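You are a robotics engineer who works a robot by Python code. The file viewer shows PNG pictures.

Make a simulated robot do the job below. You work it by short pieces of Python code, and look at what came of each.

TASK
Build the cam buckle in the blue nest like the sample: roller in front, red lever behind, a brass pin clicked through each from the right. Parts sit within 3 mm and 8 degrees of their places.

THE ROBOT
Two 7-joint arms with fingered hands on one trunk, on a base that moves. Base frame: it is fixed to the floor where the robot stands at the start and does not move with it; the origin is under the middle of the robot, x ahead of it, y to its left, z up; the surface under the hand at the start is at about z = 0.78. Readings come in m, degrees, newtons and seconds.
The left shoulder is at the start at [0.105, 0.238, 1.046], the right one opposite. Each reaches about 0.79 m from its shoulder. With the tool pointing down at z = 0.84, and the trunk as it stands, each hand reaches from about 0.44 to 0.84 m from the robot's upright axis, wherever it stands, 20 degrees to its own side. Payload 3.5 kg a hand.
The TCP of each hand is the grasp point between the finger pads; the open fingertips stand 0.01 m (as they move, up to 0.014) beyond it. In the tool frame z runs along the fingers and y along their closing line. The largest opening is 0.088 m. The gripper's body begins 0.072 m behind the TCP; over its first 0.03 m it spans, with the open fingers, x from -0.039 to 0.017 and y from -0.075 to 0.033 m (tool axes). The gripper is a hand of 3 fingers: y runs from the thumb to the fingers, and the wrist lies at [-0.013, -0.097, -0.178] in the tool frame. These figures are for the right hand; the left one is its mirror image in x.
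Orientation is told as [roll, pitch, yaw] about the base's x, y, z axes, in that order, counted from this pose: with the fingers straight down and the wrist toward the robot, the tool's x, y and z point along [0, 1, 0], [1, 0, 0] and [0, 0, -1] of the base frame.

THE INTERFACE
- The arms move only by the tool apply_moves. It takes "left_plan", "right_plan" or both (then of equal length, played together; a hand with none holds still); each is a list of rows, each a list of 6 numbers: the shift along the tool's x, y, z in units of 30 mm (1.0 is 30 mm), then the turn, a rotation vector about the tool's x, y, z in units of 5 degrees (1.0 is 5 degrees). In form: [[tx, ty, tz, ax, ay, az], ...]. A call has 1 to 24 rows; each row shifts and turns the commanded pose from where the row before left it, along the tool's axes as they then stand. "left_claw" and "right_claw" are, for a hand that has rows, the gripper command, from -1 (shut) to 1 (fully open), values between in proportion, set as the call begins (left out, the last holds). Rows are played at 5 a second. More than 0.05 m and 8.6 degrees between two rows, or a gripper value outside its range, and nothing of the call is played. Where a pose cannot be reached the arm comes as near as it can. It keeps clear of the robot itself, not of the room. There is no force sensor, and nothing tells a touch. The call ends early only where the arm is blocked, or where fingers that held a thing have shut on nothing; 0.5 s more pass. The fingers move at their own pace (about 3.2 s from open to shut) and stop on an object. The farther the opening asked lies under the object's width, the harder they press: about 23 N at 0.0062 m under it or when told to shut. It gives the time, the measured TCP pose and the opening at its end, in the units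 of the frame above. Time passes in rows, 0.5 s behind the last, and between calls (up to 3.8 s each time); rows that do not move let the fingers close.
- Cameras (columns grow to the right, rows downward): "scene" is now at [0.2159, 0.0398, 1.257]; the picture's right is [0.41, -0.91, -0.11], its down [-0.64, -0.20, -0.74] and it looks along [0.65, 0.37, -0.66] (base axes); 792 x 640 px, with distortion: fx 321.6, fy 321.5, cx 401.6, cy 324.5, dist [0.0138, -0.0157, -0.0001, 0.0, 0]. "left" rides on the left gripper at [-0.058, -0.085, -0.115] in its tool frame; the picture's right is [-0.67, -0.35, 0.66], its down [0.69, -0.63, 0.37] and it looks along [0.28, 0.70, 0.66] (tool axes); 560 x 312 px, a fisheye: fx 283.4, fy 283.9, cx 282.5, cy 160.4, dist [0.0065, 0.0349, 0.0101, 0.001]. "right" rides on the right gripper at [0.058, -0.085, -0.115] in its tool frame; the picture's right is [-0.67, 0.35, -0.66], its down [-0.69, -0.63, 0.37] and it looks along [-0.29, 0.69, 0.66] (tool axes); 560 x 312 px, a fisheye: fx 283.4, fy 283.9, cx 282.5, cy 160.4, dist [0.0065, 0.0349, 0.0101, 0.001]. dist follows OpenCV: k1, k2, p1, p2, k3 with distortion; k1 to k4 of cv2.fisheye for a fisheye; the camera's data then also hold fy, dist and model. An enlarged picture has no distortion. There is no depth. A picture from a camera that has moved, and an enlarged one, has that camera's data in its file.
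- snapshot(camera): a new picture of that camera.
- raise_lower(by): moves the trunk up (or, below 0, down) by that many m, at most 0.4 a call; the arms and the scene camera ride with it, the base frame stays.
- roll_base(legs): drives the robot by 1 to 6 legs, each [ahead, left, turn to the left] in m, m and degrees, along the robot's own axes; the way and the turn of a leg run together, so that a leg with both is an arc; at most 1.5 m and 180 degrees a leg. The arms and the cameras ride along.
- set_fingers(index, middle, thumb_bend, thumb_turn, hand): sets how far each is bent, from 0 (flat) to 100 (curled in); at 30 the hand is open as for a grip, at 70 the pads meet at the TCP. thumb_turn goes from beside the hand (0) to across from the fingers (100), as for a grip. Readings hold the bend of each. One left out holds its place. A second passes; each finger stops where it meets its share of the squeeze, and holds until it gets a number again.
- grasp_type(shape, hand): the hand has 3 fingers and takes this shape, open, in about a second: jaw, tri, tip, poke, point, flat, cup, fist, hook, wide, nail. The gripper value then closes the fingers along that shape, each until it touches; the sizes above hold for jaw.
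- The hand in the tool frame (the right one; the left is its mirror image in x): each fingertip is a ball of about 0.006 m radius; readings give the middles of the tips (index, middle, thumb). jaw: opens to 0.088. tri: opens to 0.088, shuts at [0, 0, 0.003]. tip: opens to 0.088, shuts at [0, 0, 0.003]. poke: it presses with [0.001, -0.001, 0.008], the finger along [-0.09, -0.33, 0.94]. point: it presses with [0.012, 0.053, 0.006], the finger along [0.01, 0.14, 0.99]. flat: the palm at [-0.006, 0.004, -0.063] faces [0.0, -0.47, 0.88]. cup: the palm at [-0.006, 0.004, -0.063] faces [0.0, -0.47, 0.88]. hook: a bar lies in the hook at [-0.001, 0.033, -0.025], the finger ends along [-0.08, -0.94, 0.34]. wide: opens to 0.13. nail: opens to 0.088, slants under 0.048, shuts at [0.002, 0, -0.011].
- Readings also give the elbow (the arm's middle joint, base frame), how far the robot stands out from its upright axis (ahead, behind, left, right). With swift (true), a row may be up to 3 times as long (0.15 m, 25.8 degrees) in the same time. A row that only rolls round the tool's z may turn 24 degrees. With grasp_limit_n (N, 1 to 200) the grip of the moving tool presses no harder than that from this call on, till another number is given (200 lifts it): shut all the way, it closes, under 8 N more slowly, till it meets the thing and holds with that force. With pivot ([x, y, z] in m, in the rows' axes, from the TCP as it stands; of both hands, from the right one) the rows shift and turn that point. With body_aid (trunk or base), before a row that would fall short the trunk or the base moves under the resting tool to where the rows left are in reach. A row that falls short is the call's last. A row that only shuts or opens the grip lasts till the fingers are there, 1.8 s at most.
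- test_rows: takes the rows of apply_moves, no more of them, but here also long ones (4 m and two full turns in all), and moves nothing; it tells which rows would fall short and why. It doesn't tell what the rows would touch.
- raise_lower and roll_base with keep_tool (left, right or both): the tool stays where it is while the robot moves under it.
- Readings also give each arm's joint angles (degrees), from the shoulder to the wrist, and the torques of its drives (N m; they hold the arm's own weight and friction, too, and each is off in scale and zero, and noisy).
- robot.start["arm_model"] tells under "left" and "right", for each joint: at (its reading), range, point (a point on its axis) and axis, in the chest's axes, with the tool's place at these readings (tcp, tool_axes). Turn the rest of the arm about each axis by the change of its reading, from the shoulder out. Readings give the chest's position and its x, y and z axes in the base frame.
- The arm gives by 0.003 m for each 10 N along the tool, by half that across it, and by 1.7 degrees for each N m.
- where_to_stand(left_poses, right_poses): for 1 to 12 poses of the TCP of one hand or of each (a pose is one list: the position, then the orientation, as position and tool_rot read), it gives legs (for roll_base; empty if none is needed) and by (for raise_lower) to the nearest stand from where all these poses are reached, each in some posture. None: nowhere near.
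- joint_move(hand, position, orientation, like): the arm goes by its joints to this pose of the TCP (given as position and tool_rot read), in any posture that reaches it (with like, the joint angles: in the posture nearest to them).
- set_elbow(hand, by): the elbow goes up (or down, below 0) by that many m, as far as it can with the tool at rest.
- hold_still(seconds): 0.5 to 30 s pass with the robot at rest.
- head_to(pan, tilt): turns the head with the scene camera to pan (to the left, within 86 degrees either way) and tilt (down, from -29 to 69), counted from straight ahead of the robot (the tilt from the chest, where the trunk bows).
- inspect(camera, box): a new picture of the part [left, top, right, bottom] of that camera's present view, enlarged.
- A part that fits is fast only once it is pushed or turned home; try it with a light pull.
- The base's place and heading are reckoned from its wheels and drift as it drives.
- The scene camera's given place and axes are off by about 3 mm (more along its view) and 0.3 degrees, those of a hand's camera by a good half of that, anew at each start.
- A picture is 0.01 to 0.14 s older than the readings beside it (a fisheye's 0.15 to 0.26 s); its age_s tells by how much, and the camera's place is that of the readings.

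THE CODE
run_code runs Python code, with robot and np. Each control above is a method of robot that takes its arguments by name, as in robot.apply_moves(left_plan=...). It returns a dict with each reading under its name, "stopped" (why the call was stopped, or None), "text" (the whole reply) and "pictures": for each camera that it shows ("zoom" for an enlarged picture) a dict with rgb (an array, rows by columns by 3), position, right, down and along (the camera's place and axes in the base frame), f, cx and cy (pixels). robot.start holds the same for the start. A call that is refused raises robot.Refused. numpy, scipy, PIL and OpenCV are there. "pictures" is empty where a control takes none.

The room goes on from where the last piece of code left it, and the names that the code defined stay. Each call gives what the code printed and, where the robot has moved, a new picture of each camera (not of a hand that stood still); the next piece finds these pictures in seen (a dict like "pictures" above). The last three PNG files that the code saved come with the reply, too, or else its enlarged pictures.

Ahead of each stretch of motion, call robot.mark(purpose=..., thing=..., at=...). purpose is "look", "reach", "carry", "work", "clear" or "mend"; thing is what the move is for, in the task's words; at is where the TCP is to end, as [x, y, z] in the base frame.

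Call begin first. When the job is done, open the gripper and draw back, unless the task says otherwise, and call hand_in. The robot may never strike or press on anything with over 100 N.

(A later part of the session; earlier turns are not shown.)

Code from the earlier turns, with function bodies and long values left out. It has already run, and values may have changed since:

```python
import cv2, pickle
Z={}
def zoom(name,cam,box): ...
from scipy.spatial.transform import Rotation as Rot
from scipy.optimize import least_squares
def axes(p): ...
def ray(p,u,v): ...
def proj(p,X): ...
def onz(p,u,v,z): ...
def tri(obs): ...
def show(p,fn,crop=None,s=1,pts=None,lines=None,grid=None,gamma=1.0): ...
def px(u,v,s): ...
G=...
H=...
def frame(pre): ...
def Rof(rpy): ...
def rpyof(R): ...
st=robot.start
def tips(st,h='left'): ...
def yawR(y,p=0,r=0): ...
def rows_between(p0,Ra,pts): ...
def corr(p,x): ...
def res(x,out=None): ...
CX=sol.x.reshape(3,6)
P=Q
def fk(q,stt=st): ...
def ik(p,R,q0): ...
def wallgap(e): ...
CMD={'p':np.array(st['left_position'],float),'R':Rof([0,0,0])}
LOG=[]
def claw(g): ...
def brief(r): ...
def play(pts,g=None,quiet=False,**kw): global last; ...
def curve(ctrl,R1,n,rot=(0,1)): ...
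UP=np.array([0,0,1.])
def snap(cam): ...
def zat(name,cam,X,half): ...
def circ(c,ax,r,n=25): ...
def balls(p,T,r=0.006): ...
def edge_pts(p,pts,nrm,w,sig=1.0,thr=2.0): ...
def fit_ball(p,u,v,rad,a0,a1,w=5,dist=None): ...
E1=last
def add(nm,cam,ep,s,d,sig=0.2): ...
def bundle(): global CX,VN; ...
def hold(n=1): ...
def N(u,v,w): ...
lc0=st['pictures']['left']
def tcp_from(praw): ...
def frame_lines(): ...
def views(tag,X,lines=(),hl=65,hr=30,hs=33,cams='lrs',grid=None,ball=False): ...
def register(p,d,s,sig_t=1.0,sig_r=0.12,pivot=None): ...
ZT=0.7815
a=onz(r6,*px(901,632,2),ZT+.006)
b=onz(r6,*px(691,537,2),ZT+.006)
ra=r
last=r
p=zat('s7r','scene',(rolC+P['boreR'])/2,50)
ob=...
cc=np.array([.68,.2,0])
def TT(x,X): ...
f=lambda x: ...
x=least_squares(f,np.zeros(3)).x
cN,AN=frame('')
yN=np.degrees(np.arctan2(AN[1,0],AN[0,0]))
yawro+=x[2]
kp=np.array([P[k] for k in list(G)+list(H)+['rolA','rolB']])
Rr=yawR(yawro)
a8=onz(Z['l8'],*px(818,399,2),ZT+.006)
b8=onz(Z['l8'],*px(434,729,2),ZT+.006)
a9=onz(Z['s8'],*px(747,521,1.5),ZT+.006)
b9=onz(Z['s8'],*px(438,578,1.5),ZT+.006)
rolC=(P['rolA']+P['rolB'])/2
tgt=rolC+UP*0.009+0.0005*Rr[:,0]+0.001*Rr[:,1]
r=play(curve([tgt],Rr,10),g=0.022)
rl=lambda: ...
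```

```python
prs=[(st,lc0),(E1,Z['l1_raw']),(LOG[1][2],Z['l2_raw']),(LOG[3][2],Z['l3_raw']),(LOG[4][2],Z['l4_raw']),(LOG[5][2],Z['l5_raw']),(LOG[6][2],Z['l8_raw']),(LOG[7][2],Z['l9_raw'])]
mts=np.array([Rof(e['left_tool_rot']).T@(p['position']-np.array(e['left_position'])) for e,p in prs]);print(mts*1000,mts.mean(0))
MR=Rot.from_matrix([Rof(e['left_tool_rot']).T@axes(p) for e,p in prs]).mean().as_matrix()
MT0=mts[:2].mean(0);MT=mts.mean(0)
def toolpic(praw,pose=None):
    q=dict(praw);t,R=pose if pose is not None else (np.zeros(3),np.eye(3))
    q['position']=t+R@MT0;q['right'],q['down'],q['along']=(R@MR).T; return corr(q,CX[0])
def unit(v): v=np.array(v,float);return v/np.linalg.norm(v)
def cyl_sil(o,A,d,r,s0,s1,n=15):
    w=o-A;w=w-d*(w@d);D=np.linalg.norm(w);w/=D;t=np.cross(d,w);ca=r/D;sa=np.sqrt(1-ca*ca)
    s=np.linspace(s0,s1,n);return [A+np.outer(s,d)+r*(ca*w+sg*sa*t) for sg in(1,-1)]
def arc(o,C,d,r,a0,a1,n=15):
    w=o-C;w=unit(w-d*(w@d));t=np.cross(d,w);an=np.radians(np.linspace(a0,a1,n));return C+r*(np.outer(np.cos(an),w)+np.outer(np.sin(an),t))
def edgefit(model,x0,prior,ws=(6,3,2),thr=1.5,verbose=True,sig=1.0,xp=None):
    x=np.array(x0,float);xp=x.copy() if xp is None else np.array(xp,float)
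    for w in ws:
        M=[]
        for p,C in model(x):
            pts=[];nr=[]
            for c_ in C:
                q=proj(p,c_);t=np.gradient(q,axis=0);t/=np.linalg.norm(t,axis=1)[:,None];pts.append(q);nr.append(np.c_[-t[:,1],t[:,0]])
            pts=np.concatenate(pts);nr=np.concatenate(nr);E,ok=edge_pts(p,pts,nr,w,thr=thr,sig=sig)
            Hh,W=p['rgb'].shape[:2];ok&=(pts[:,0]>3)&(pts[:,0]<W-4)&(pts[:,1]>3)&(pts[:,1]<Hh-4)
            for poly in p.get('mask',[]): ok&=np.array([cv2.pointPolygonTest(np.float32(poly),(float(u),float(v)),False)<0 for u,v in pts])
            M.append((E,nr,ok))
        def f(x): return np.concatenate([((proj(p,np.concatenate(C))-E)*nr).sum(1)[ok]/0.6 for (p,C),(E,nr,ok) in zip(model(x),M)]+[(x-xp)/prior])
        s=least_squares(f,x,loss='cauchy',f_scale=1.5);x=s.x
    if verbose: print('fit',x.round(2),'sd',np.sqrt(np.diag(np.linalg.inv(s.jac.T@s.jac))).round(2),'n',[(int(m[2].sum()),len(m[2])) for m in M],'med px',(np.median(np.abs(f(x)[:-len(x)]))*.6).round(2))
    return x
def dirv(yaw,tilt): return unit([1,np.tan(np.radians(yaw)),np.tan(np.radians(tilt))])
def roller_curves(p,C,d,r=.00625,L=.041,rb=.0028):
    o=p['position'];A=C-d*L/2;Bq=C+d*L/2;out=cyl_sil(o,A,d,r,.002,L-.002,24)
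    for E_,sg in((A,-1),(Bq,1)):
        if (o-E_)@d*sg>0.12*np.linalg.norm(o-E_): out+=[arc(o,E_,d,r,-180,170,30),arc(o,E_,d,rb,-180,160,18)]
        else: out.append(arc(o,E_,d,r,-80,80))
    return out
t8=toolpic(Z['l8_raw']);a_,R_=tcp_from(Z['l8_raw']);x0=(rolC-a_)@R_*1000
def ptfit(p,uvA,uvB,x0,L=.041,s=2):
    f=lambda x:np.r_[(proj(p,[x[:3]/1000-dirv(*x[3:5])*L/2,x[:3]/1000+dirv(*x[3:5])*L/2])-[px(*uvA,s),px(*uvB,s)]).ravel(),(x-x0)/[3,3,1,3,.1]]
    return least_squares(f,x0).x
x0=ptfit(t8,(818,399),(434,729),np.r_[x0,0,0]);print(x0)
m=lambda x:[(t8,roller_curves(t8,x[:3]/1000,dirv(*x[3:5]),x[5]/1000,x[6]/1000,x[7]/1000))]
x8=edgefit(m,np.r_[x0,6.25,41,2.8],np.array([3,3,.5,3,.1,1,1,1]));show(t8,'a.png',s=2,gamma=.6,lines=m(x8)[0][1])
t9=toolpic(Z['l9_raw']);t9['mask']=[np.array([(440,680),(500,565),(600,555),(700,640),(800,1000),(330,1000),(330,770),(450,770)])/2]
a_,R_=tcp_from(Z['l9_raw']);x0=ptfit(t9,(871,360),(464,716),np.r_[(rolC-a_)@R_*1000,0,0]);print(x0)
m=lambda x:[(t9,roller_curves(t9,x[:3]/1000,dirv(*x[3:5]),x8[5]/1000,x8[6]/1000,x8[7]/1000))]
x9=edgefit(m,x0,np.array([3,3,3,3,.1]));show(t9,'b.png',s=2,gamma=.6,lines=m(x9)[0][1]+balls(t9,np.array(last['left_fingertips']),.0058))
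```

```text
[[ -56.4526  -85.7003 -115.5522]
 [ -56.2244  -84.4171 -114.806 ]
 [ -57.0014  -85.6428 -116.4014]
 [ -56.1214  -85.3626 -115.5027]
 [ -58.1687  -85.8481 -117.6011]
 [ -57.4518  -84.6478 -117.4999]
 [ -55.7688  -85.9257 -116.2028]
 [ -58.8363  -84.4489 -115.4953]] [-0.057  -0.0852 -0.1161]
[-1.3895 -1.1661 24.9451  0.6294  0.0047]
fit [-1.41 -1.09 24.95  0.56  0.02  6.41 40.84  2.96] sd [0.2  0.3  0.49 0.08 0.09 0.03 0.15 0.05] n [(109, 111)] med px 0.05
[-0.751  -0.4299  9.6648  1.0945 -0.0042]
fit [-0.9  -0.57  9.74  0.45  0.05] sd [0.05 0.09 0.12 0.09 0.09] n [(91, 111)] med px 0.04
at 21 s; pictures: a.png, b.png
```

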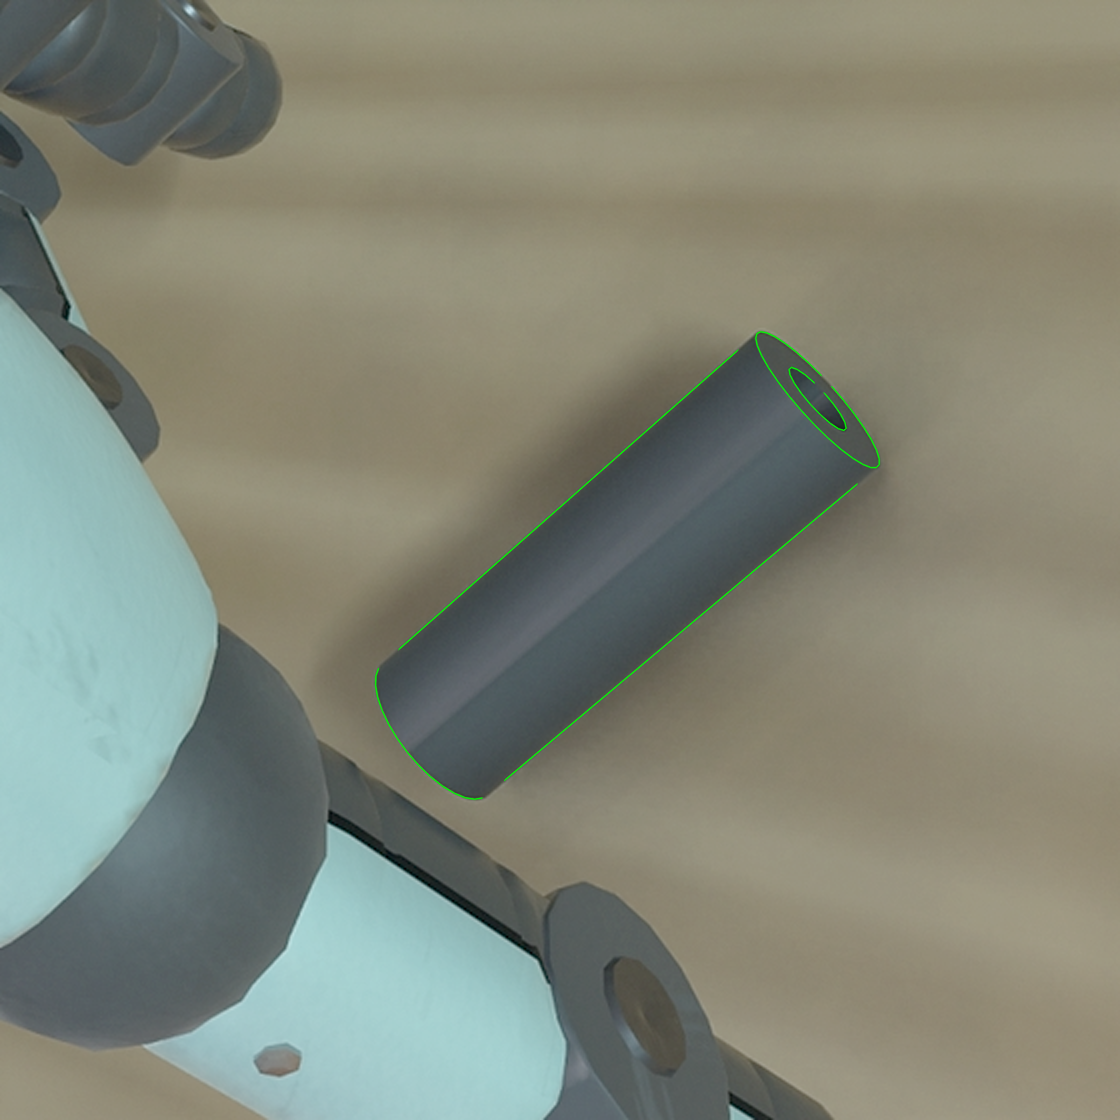

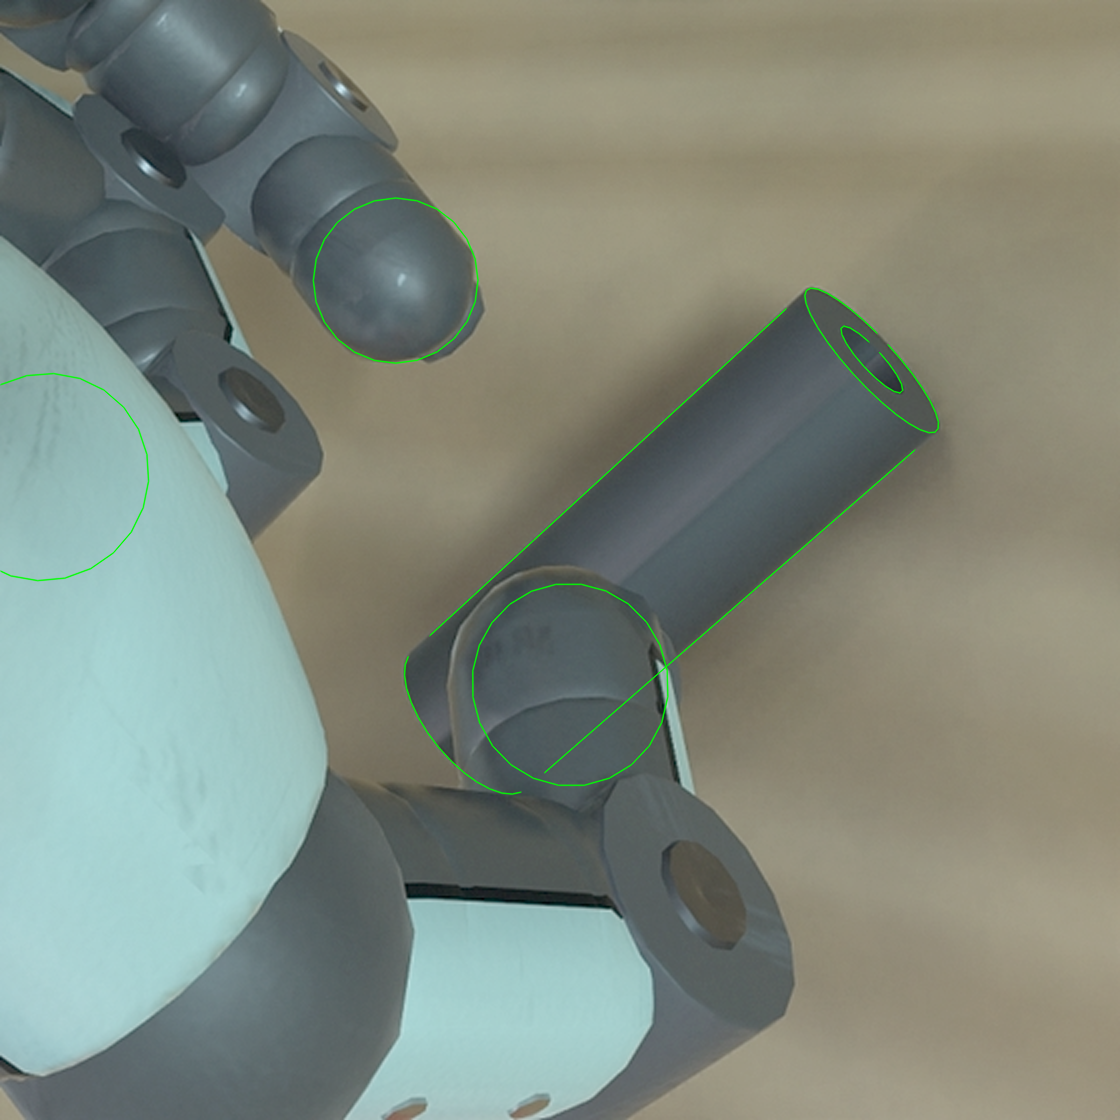

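```python
RO=x8[5:8]/1000
def tmove(d,n=4,rot=None,**kw):
    R1=CMD['R'] if rot is None else CMD['R']@Rot.from_rotvec(rot,degrees=True).as_matrix()
    return play(curve([CMD['p']+CMD['R']@np.array(d)/1000],R1,n),**kw)
def lshot(name,box=(235,150,355,270),fn='a.png',lines=()):
    p=zoom(name+'_raw','left',list(box));t=toolpic(p);Z[name+'_t']=t
    a,b=tcp_from(p);print('settled',a,rpyof(b).round(2),'-cmd',((a-CMD['p'])*1000).round(1))
    show(t,fn,s=2,gamma=.6,lines=list(lines)+balls(t,np.array(last['left_fingertips'])[[0,2]],.0058));return t
r=tmove([0.4,-0.5,21],n=6,rot=[0,0,0.4])
t=lshot('l10')
m=lambda x:[(t,roller_curves(t,x[:3]/1000,dirv(*x[3:5]),*RO))]
show(t,'b.png',s=2,gamma=.6,lines=m(x9-[.4,-.5,21,.4,0])[0][1])
```

```text
stopped None t 23.1 pos [0.8302, 0.2234, 0.7758] rot [-0.1, 0.0, 32.3] gap 0.0221 bend [71.0, 93.0, 50.0, 100.0]
 cmd [0.8311 0.2226 0.7755] [ 0.    0.   32.45] err mm [-0.9  0.8  0.3]
 tips [[-0.0015, 0.0172, -0.0103], [0.0083, -0.0031, -0.0401], [-0.0012, -0.0181, -0.012]] elbow [0.4646, 0.283, 0.9481] wall 0.235
 q [73.3, 38.7, -39.4, 58.9, 55.0, -90.2, 87.4] tau [13.73, 5.39, 5.53, 2.3, -0.39, 0.23, -0.01] chest [0.1501, -0.0592, 1.0525] base [0.0954, -0.061, 0.0]
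settled [0.8299 0.2217 0.7761] [-0.08  0.09 32.53] -cmd [-1.3 -0.9  0.6]
at 23 s; pictures: scene, left, a.png, b.png
```

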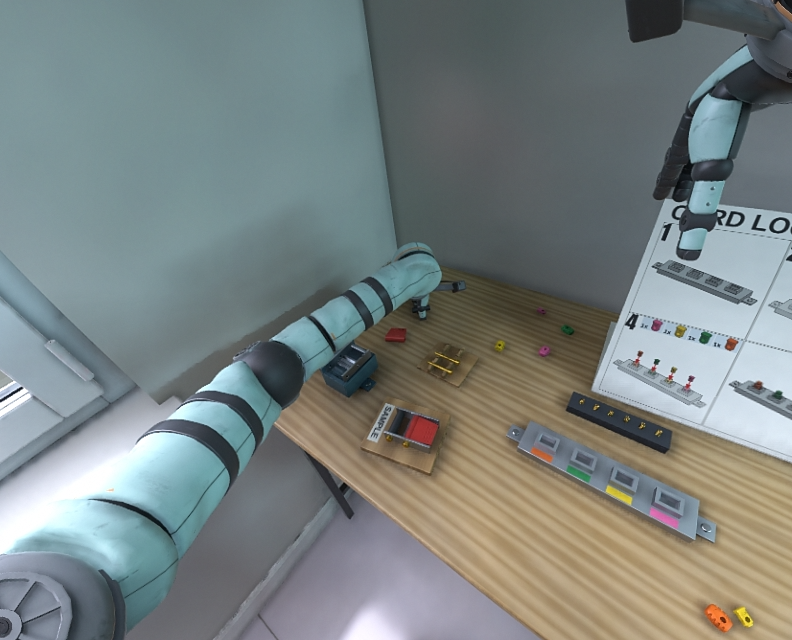

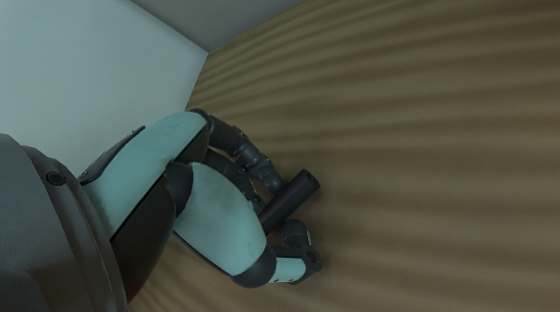

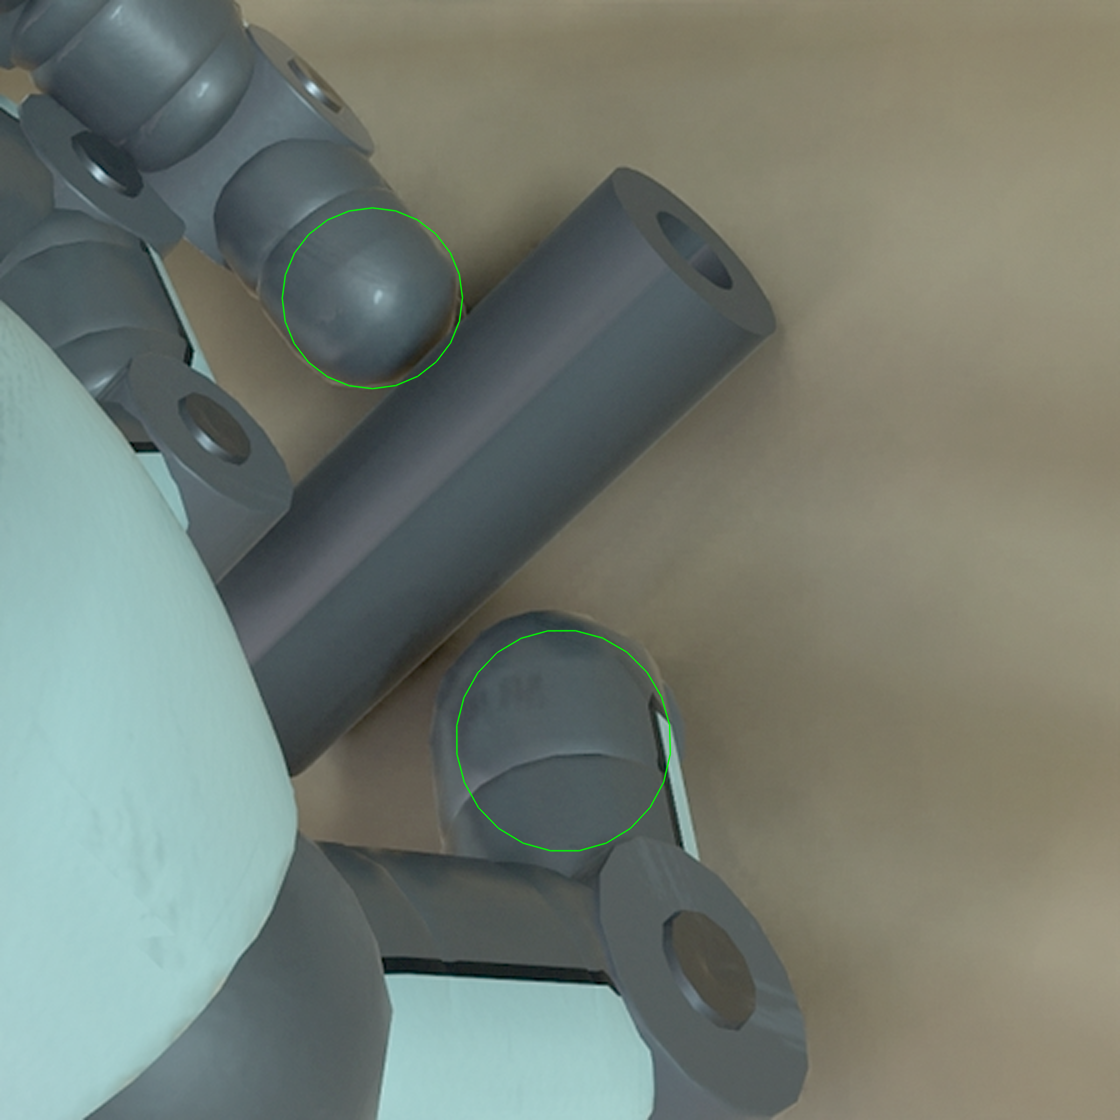

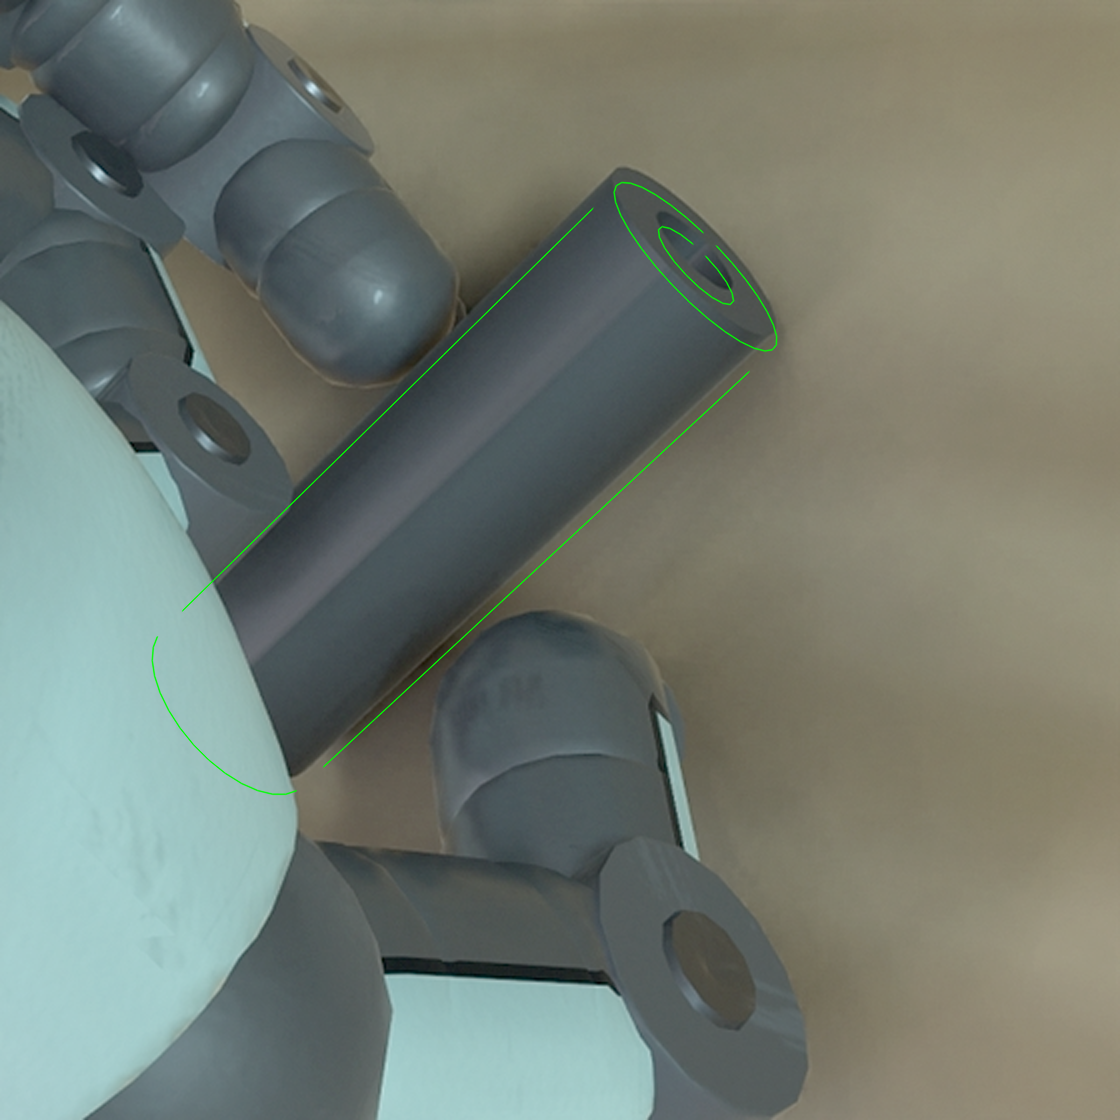

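```python
t['mask']=[np.array([(0,300),(200,350),(305,500),(225,590),(305,790),(300,1100),(0,1100)])/2]
x10=edgefit(m,x9-[.4,-.5,21,.4,0]+[-.7,.7,0,0,0],np.array([3,3,3,3,.1]))
def J(e):
    q=np.array(e['left_joint angles']);return np.array([(fk(q+np.eye(7)[i]*.01,e)[0]-fk(q,e)[0])/np.radians(.01) for i in range(7)])
def force(e,e0):
    w=1/np.array([.5,.5,.35,.35,.08,.08,.04]);dt=np.array(e['left_joint torques'])-np.array(e0['left_joint torques'])
    return np.linalg.lstsq(J(e)*w[:,None],dt*w,rcond=None)[0]
print(J(last).round(3));print('force by hand',force(last,LOG[-2][2]))
def warp_to(pa,pb):
    s=pb['f']/pa['f'];M=np.array([[s,0,pb['cx']-s*pa['cx']],[0,s,pb['cy']-s*pa['cy']]]);return cv2.warpAffine(pa['rgb'],M,pb['rgb'].shape[1::-1],flags=cv2.INTER_CUBIC)
def shift(pa,pb,boxes):
    A=warp_to(pa,pb).astype(np.float32).mean(2);Bq=pb['rgb'].astype(np.float32).mean(2);o=[]
    for x0,y0,x1,y1 in boxes:
        a=cv2.resize(A[y0:y1,x0:x1],None,fx=4,fy=4);b=cv2.resize(Bq[y0-12:y1+12,x0-12:x1+12],None,fx=4,fy=4)
        _,mx,_,loc=cv2.minMaxLoc(cv2.matchTemplate(b,a,cv2.TM_CCOEFF_NORMED));o.append((((np.array(loc)/4-12)/pb['f']*140).round(2),round(mx,2)))
    return o
print(shift(t9,t,[(135,22,175,62),(325,445,385,520),(160,125,215,175),(235,365,315,410)]))
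```

```text
fit [ -1.63   1.   -10.99  -0.14   0.15] sd [0.09 0.22 0.27 0.12 0.12] n [(86, 111)] med px 0.27
[[ 0.281 -0.204  0.606]
 [ 0.039  0.641  0.2  ]
 [ 0.098  0.013  0.228]
 [ 0.028 -0.333  0.181]
 [-0.073 -0.168 -0.075]
 [ 0.105 -0.156  0.017]
 [ 0.024 -0.02   0.008]]
force by hand [ 0.3148 -0.2175 -0.0901]
[(array([-0.03, -0.03]), 0.92), (array([-0.03, -0.06]), 0.89), (array([-0.11, -0.11]), 0.93), (array([-0.06, -0.03]), 0.98)]
at 23 s; pictures: none, as the robot has not moved
```

```python
e0=last;t10=t
r=tmove([-0.2,0.7,2.0],n=2)
t=lshot('l11');t['mask']=t10['mask']
x11=edgefit(m,x10-[-.2,.7,1.5,0,0],np.array([3,3,3,3,.1]),ws=(9,4,2))
print('force by hand',force(last,e0));print(shift(t9,t,[(135,22,175,62),(325,445,385,520),(160,125,215,175),(235,365,315,410)]))
```

```text
stopped None t 23.7 pos [0.8311, 0.2232, 0.7764] rot [-0.3, 0.0, 32.5] gap 0.0221 bend [71.0, 93.0, 50.0, 100.0]
 cmd [0.8318 0.2228 0.7735] [ 0.    0.   32.45] err mm [-0.7  0.4  2.9]
 tips [[-0.0015, 0.0172, -0.0103], [0.0083, -0.0031, -0.0401], [-0.0012, -0.0181, -0.012]] elbow [0.4656, 0.2808, 0.9479] wall 0.236
 q [73.4, 38.5, -39.5, 58.2, 54.7, -89.7, 87.1] tau [13.01, 4.88, 5.11, 2.03, -0.27, 0.26, -0.01] chest [0.1497, -0.0593, 1.0525] base [0.0954, -0.061, 0.0]
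settled [0.832  0.2235 0.7754] [-0.08  0.02 32.55] -cmd [0.2 0.7 1.9]
fit [ -1.26  -0.17 -11.68  -0.09   0.21] sd [0.09 0.21 0.25 0.11 0.1 ] n [(85, 111)] med px 0.25
force by hand [ 0.3403 -0.1695 -1.5939]
[(array([0.  , 0.06]), 0.9), (array([-0.03, -0.06]), 0.88), (array([-0.14, -0.06]), 0.94), (array([-0.08, -0.03]), 0.98)]
at 24 s; pictures: scene, a.png
```

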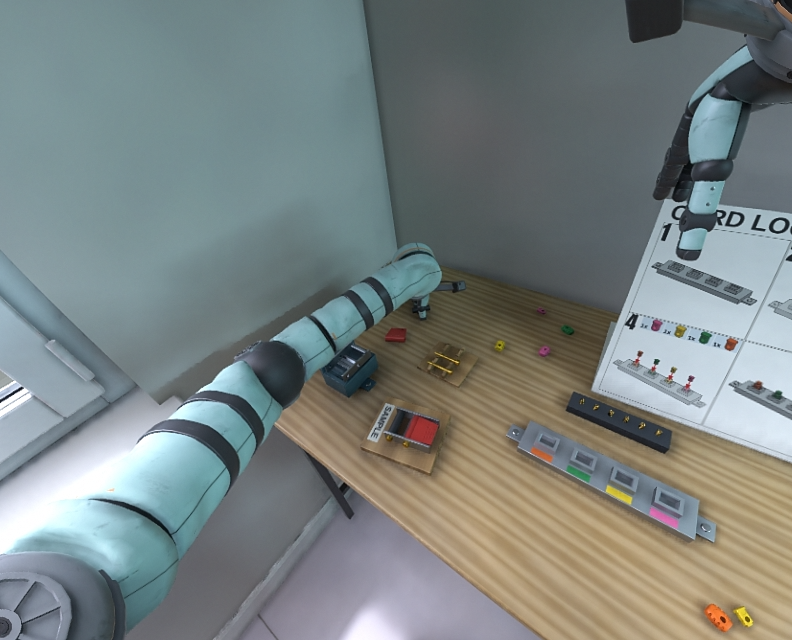

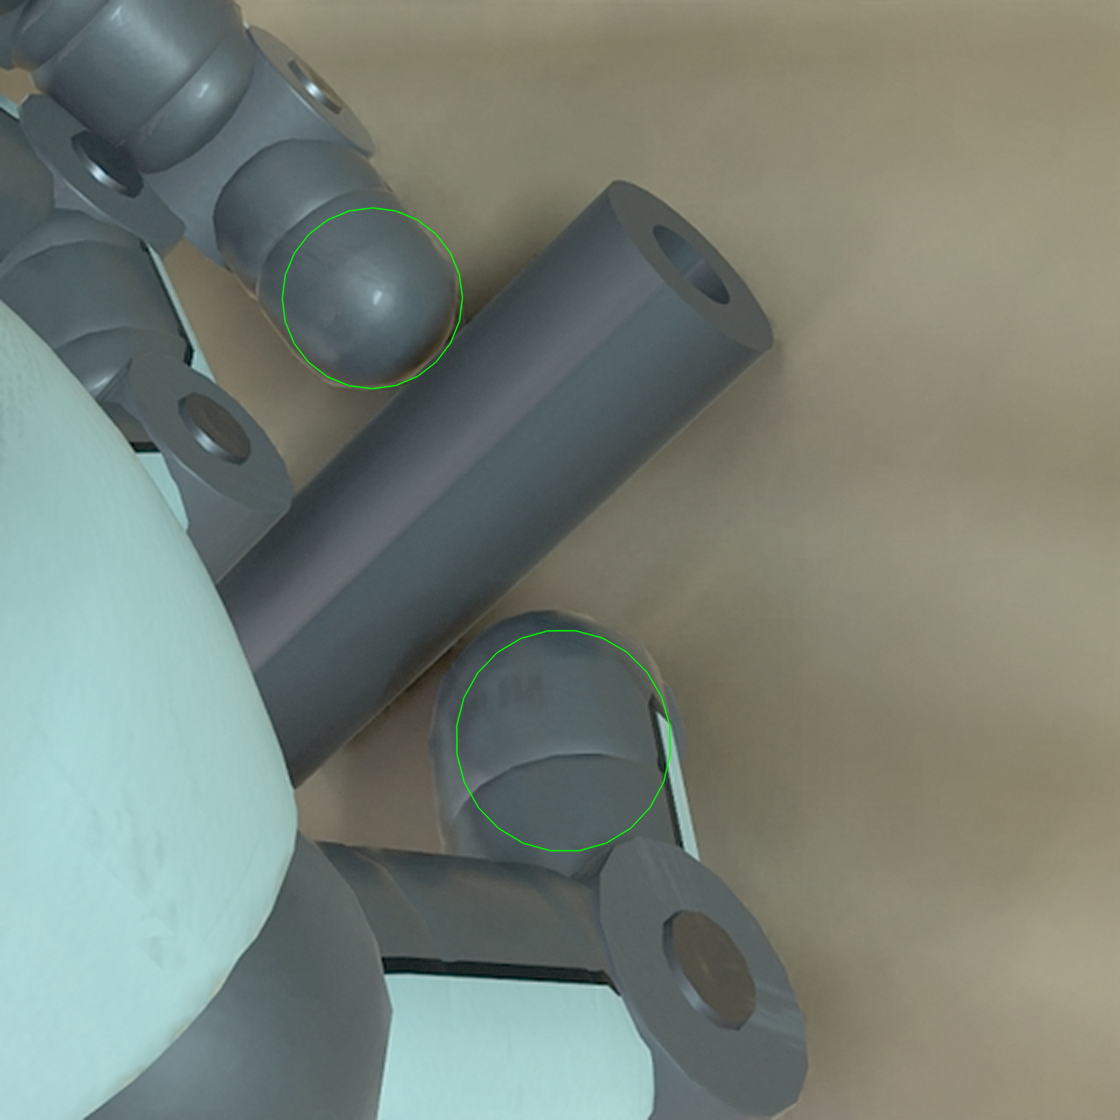

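```python
r=tmove([0,0,1.5],n=1)
t=lshot('l12');t['mask']=t10['mask']
x12=edgefit(m,x11-[0,0,.7,0,0],np.array([3,3,3,3,.1]),ws=(7,4,2))
print('force by hand',force(last,e0));print(shift(t9,t,[(135,22,175,62),(325,445,385,520),(160,125,215,175),(235,365,315,410)]))
```

```text
stopped None t 24.2 pos [0.831, 0.224, 0.7755] rot [-0.3, -0.1, 32.5] gap 0.0227 bend [71.0, 93.0, 50.0, 100.0]
 cmd [0.8318 0.2228 0.772 ] [ 0.    0.   32.45] err mm [-0.8  1.2  3.5]
 tips [[-0.0017, 0.0172, -0.0114], [0.0083, -0.0031, -0.0401], [-0.0012, -0.0181, -0.012]] elbow [0.4687, 0.2798, 0.9473] wall 0.237
 q [73.4, 38.3, -39.5, 57.9, 54.5, -89.3, 87.0] tau [12.09, 4.91, 4.83, 1.88, -0.17, 0.27, 0.0] chest [0.1494, -0.0595, 1.0525] base [0.0954, -0.061, 0.0]
settled [0.8327 0.2238 0.7752] [-0.22  0.   32.52] -cmd [0.8 1.  3.2]
fit [ -1.12  -0.21 -12.09  -0.02   0.23] sd [0.08 0.19 0.23 0.1  0.08] n [(86, 111)] med px 0.24
force by hand [ 0.6693 -0.1703 -3.0454]
[(array([-0.11,  0.  ]), 0.89), (array([-0.03, -0.06]), 0.88), (array([-0.37, -0.17]), 0.94), (array([-0.08, -0.03]), 0.98)]
at 24 s; pictures: scene, a.png
```

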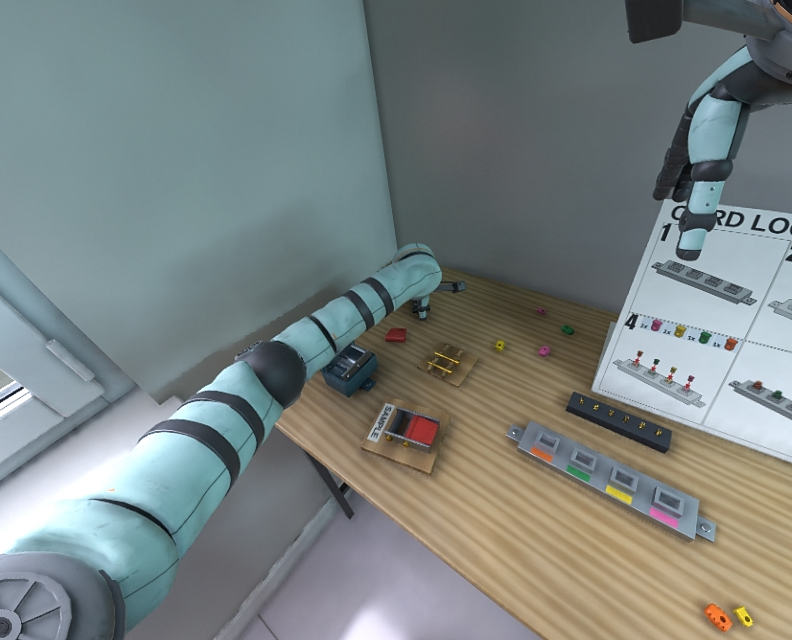

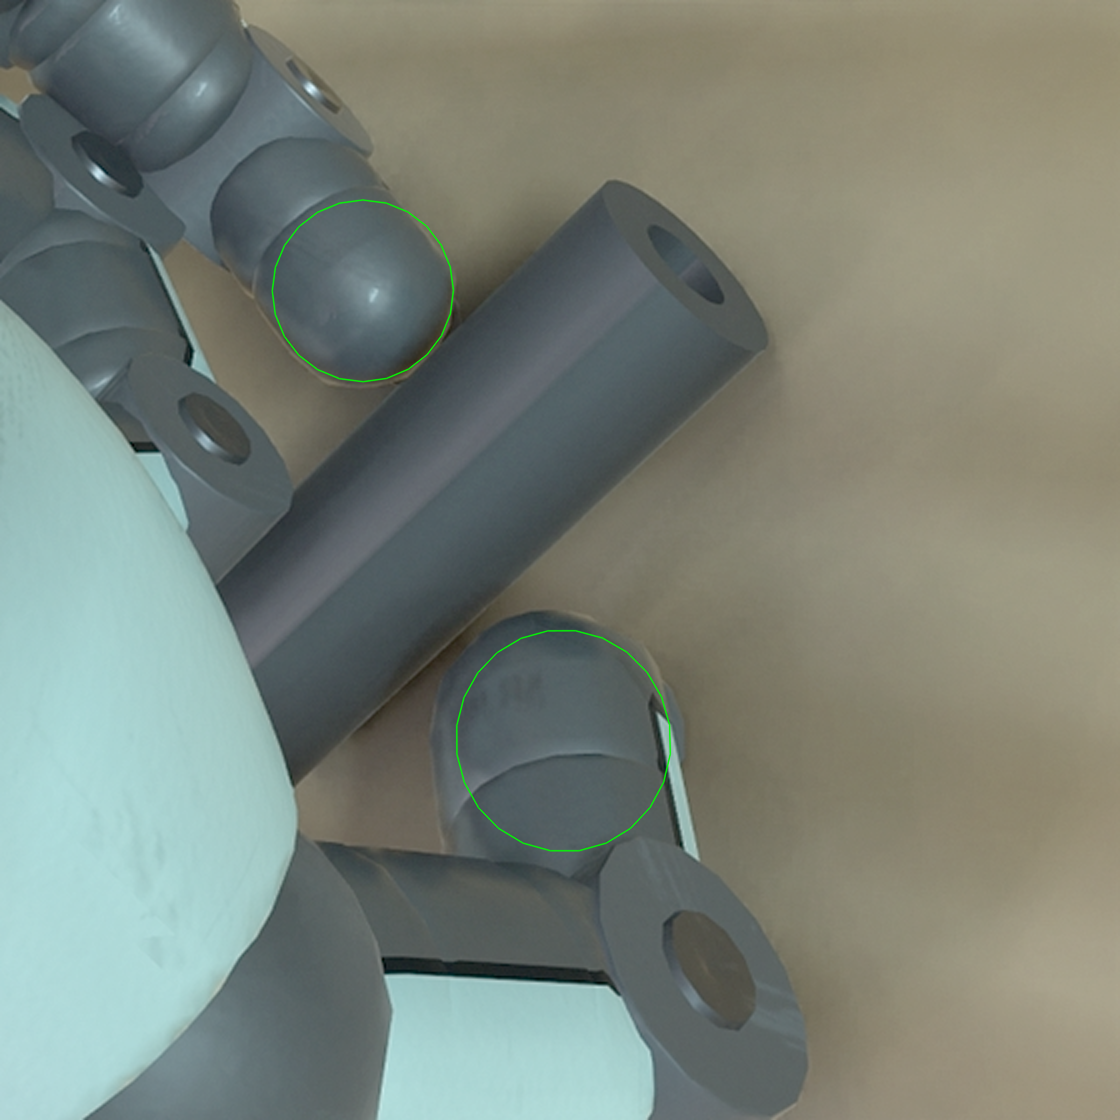

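```python
r=play(hold(1),g=0,grasp_limit_n=5)
t=lshot('l13');t13=t
show(t,'b.png',s=2,gamma=.6,lines=m(x12)[0][1])
print('force by hand',force(last,e0))
```

```text
stopped None t 25.7 pos [0.8312, 0.2244, 0.7753] rot [-0.3, 0.0, 32.5] gap 0.0107 bend [74.0, 96.0, 50.0, 100.0]
 cmd [0.8318 0.2228 0.772 ] [ 0.    0.   32.45] err mm [-0.6  1.6  3.3]
 tips [[-0.003, 0.01, -0.0114], [0.0074, -0.0036, -0.044], [-0.0015, -0.0119, -0.0115]] elbow [0.4687, 0.2798, 0.9473] wall 0.237
 q [73.4, 38.4, -39.5, 57.9, 54.5, -89.3, 86.9] tau [11.88, 4.86, 4.65, 2.2, 0.15, 0.21, -0.01] chest [0.1496, -0.0592, 1.0525] base [0.0954, -0.061, 0.0]
settled [0.8328 0.2242 0.7749] [-0.21  0.03 32.53] -cmd [1.  1.4 2.9]
force by hand [-1.3822 -1.1084 -2.7205]
at 26 s; pictures: scene, left, a.png, b.png
```

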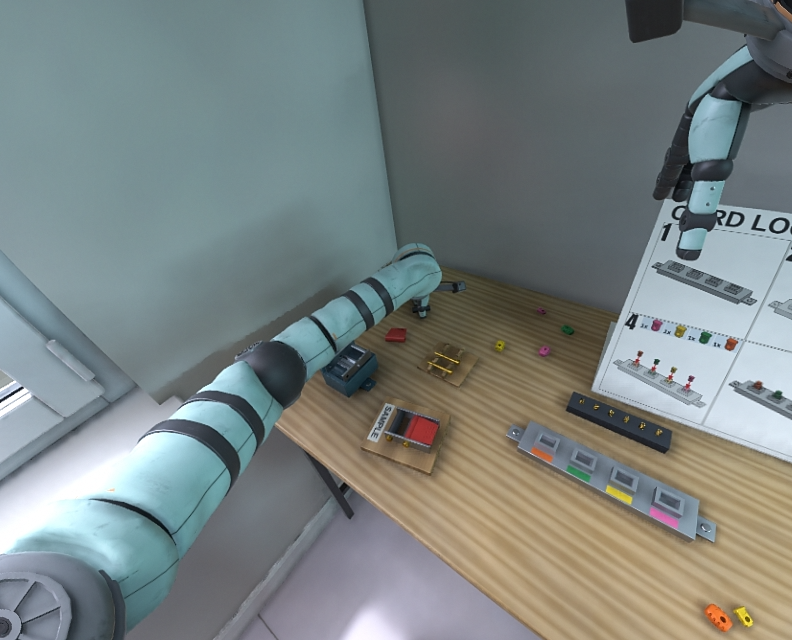

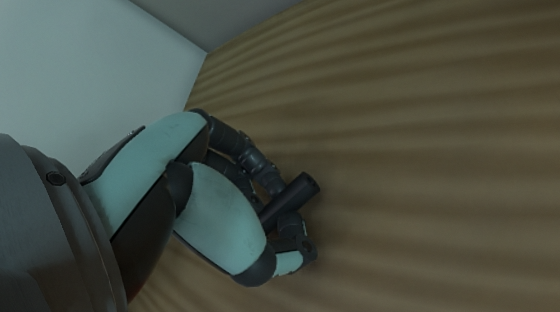

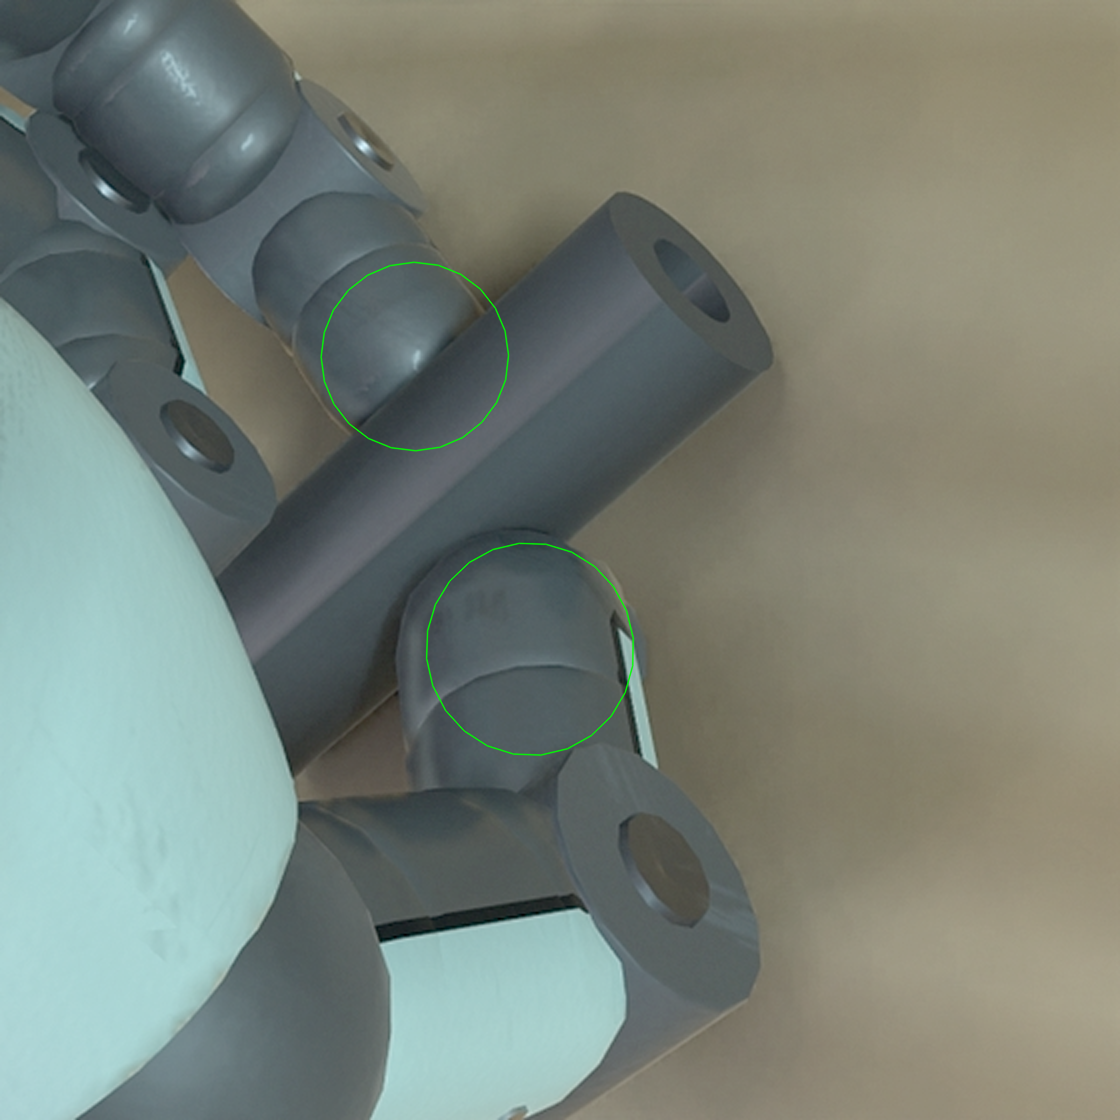

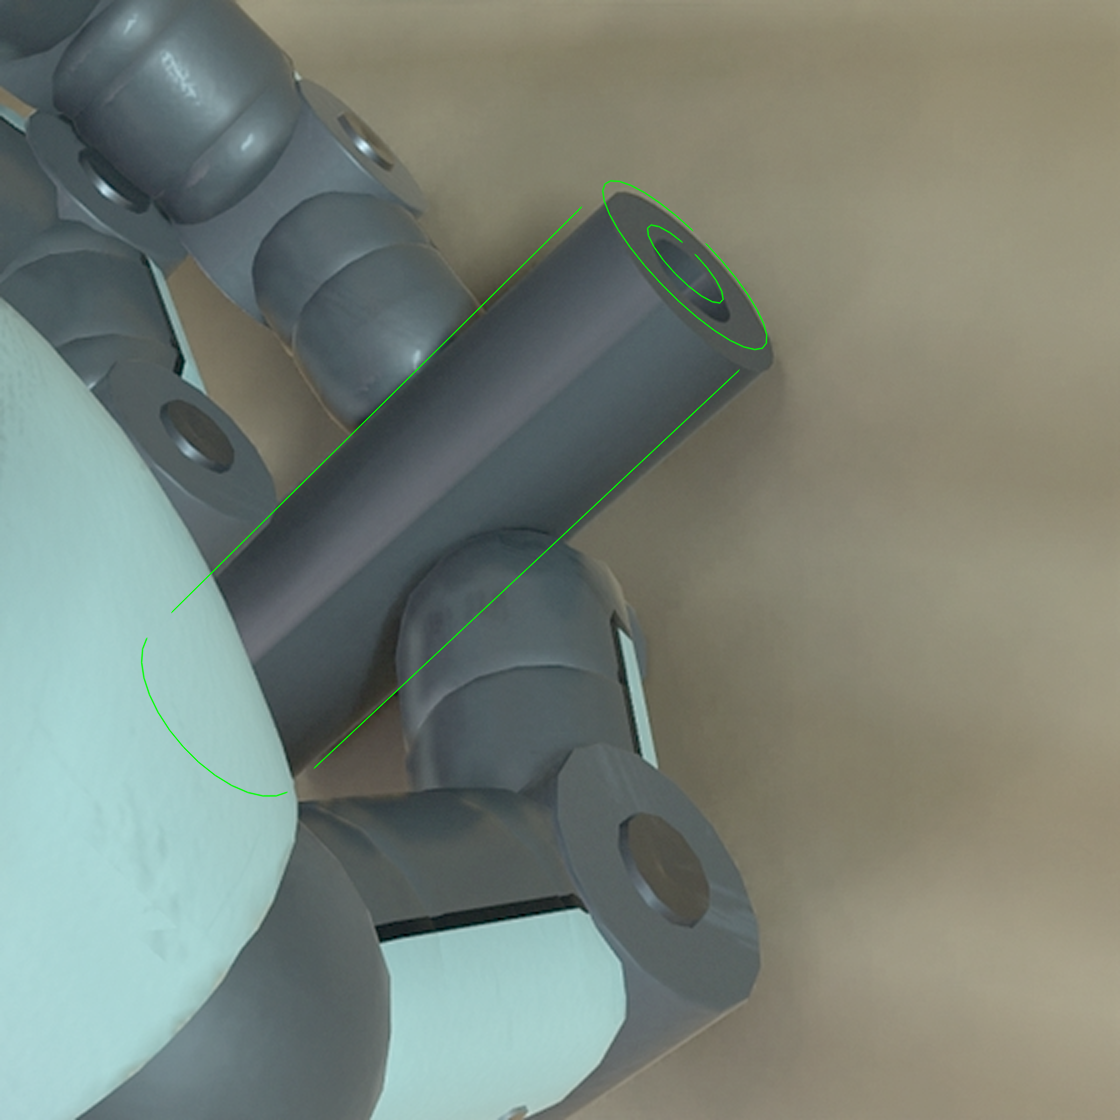

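```python
MK=t10['mask']+[np.array([(385,700),(395,600),(440,545),(520,515),(590,540),(660,620),(660,800),(400,800)])/2]
t['mask']=MK
x13=edgefit(m,x12+[0,-.5,0,2.5,0],np.array([3,3,3,3,3]),ws=(7,4,2))
robot.mark(purpose='carry',thing='roller',at=[float(x) for x in N(-27.5,1,-19)])
r=play([(CMD['p']+UP*d,CMD['R']) for d in (0.004,0.011,0.016)])
t=lshot('l14');t14=t;t['mask']=MK
x14=edgefit(m,x13,np.array([3,3,3,3,3]),ws=(12,7,4,2))
show(t,'b.png',s=2,gamma=.6,lines=m(x14)[0][1])
p=zat('s14','scene',rolC+UP*.012,30);show(p,'c.png',s=1.5,gamma=.6,lines=rl())
```

```text
fit [ -1.26  -1.15 -12.95   2.55   0.24] sd [0.1  0.24 0.3  0.13 0.15] n [(72, 111)] med px 0.25
stopped None t 26.8 pos [0.8316, 0.2238, 0.7893] rot [-0.1, 0.1, 32.4] gap 0.01 bend [74.0, 100.0, 50.0, 100.0]
 cmd [0.8318 0.2228 0.788 ] [ 0.    0.   32.45] err mm [-0.2  1.   1.3]
 tips [[-0.003, 0.0094, -0.0107], [0.0073, -0.0018, -0.0474], [-0.0015, -0.0119, -0.0115]] elbow [0.4714, 0.2816, 0.9522] wall 0.234
 q [74.1, 39.0, -38.5, 59.3, 55.9, -92.0, 87.3] tau [13.2, 5.95, 6.21, 2.73, -0.27, 0.16, 0.04] chest [0.1502, -0.0593, 1.0524] base [0.0954, -0.0611, 0.0]
settled [0.8319 0.224  0.7901] [-0.16 -0.03 32.59] -cmd [0.1 1.2 2.1]
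fit [ -1.4   -1.88 -13.55   2.37   0.25] sd [0.08 0.2  0.26 0.11 0.15] n [(71, 111)] med px 0.07
at 27 s; pictures: scene, left, a.png, b.png, c.png
```

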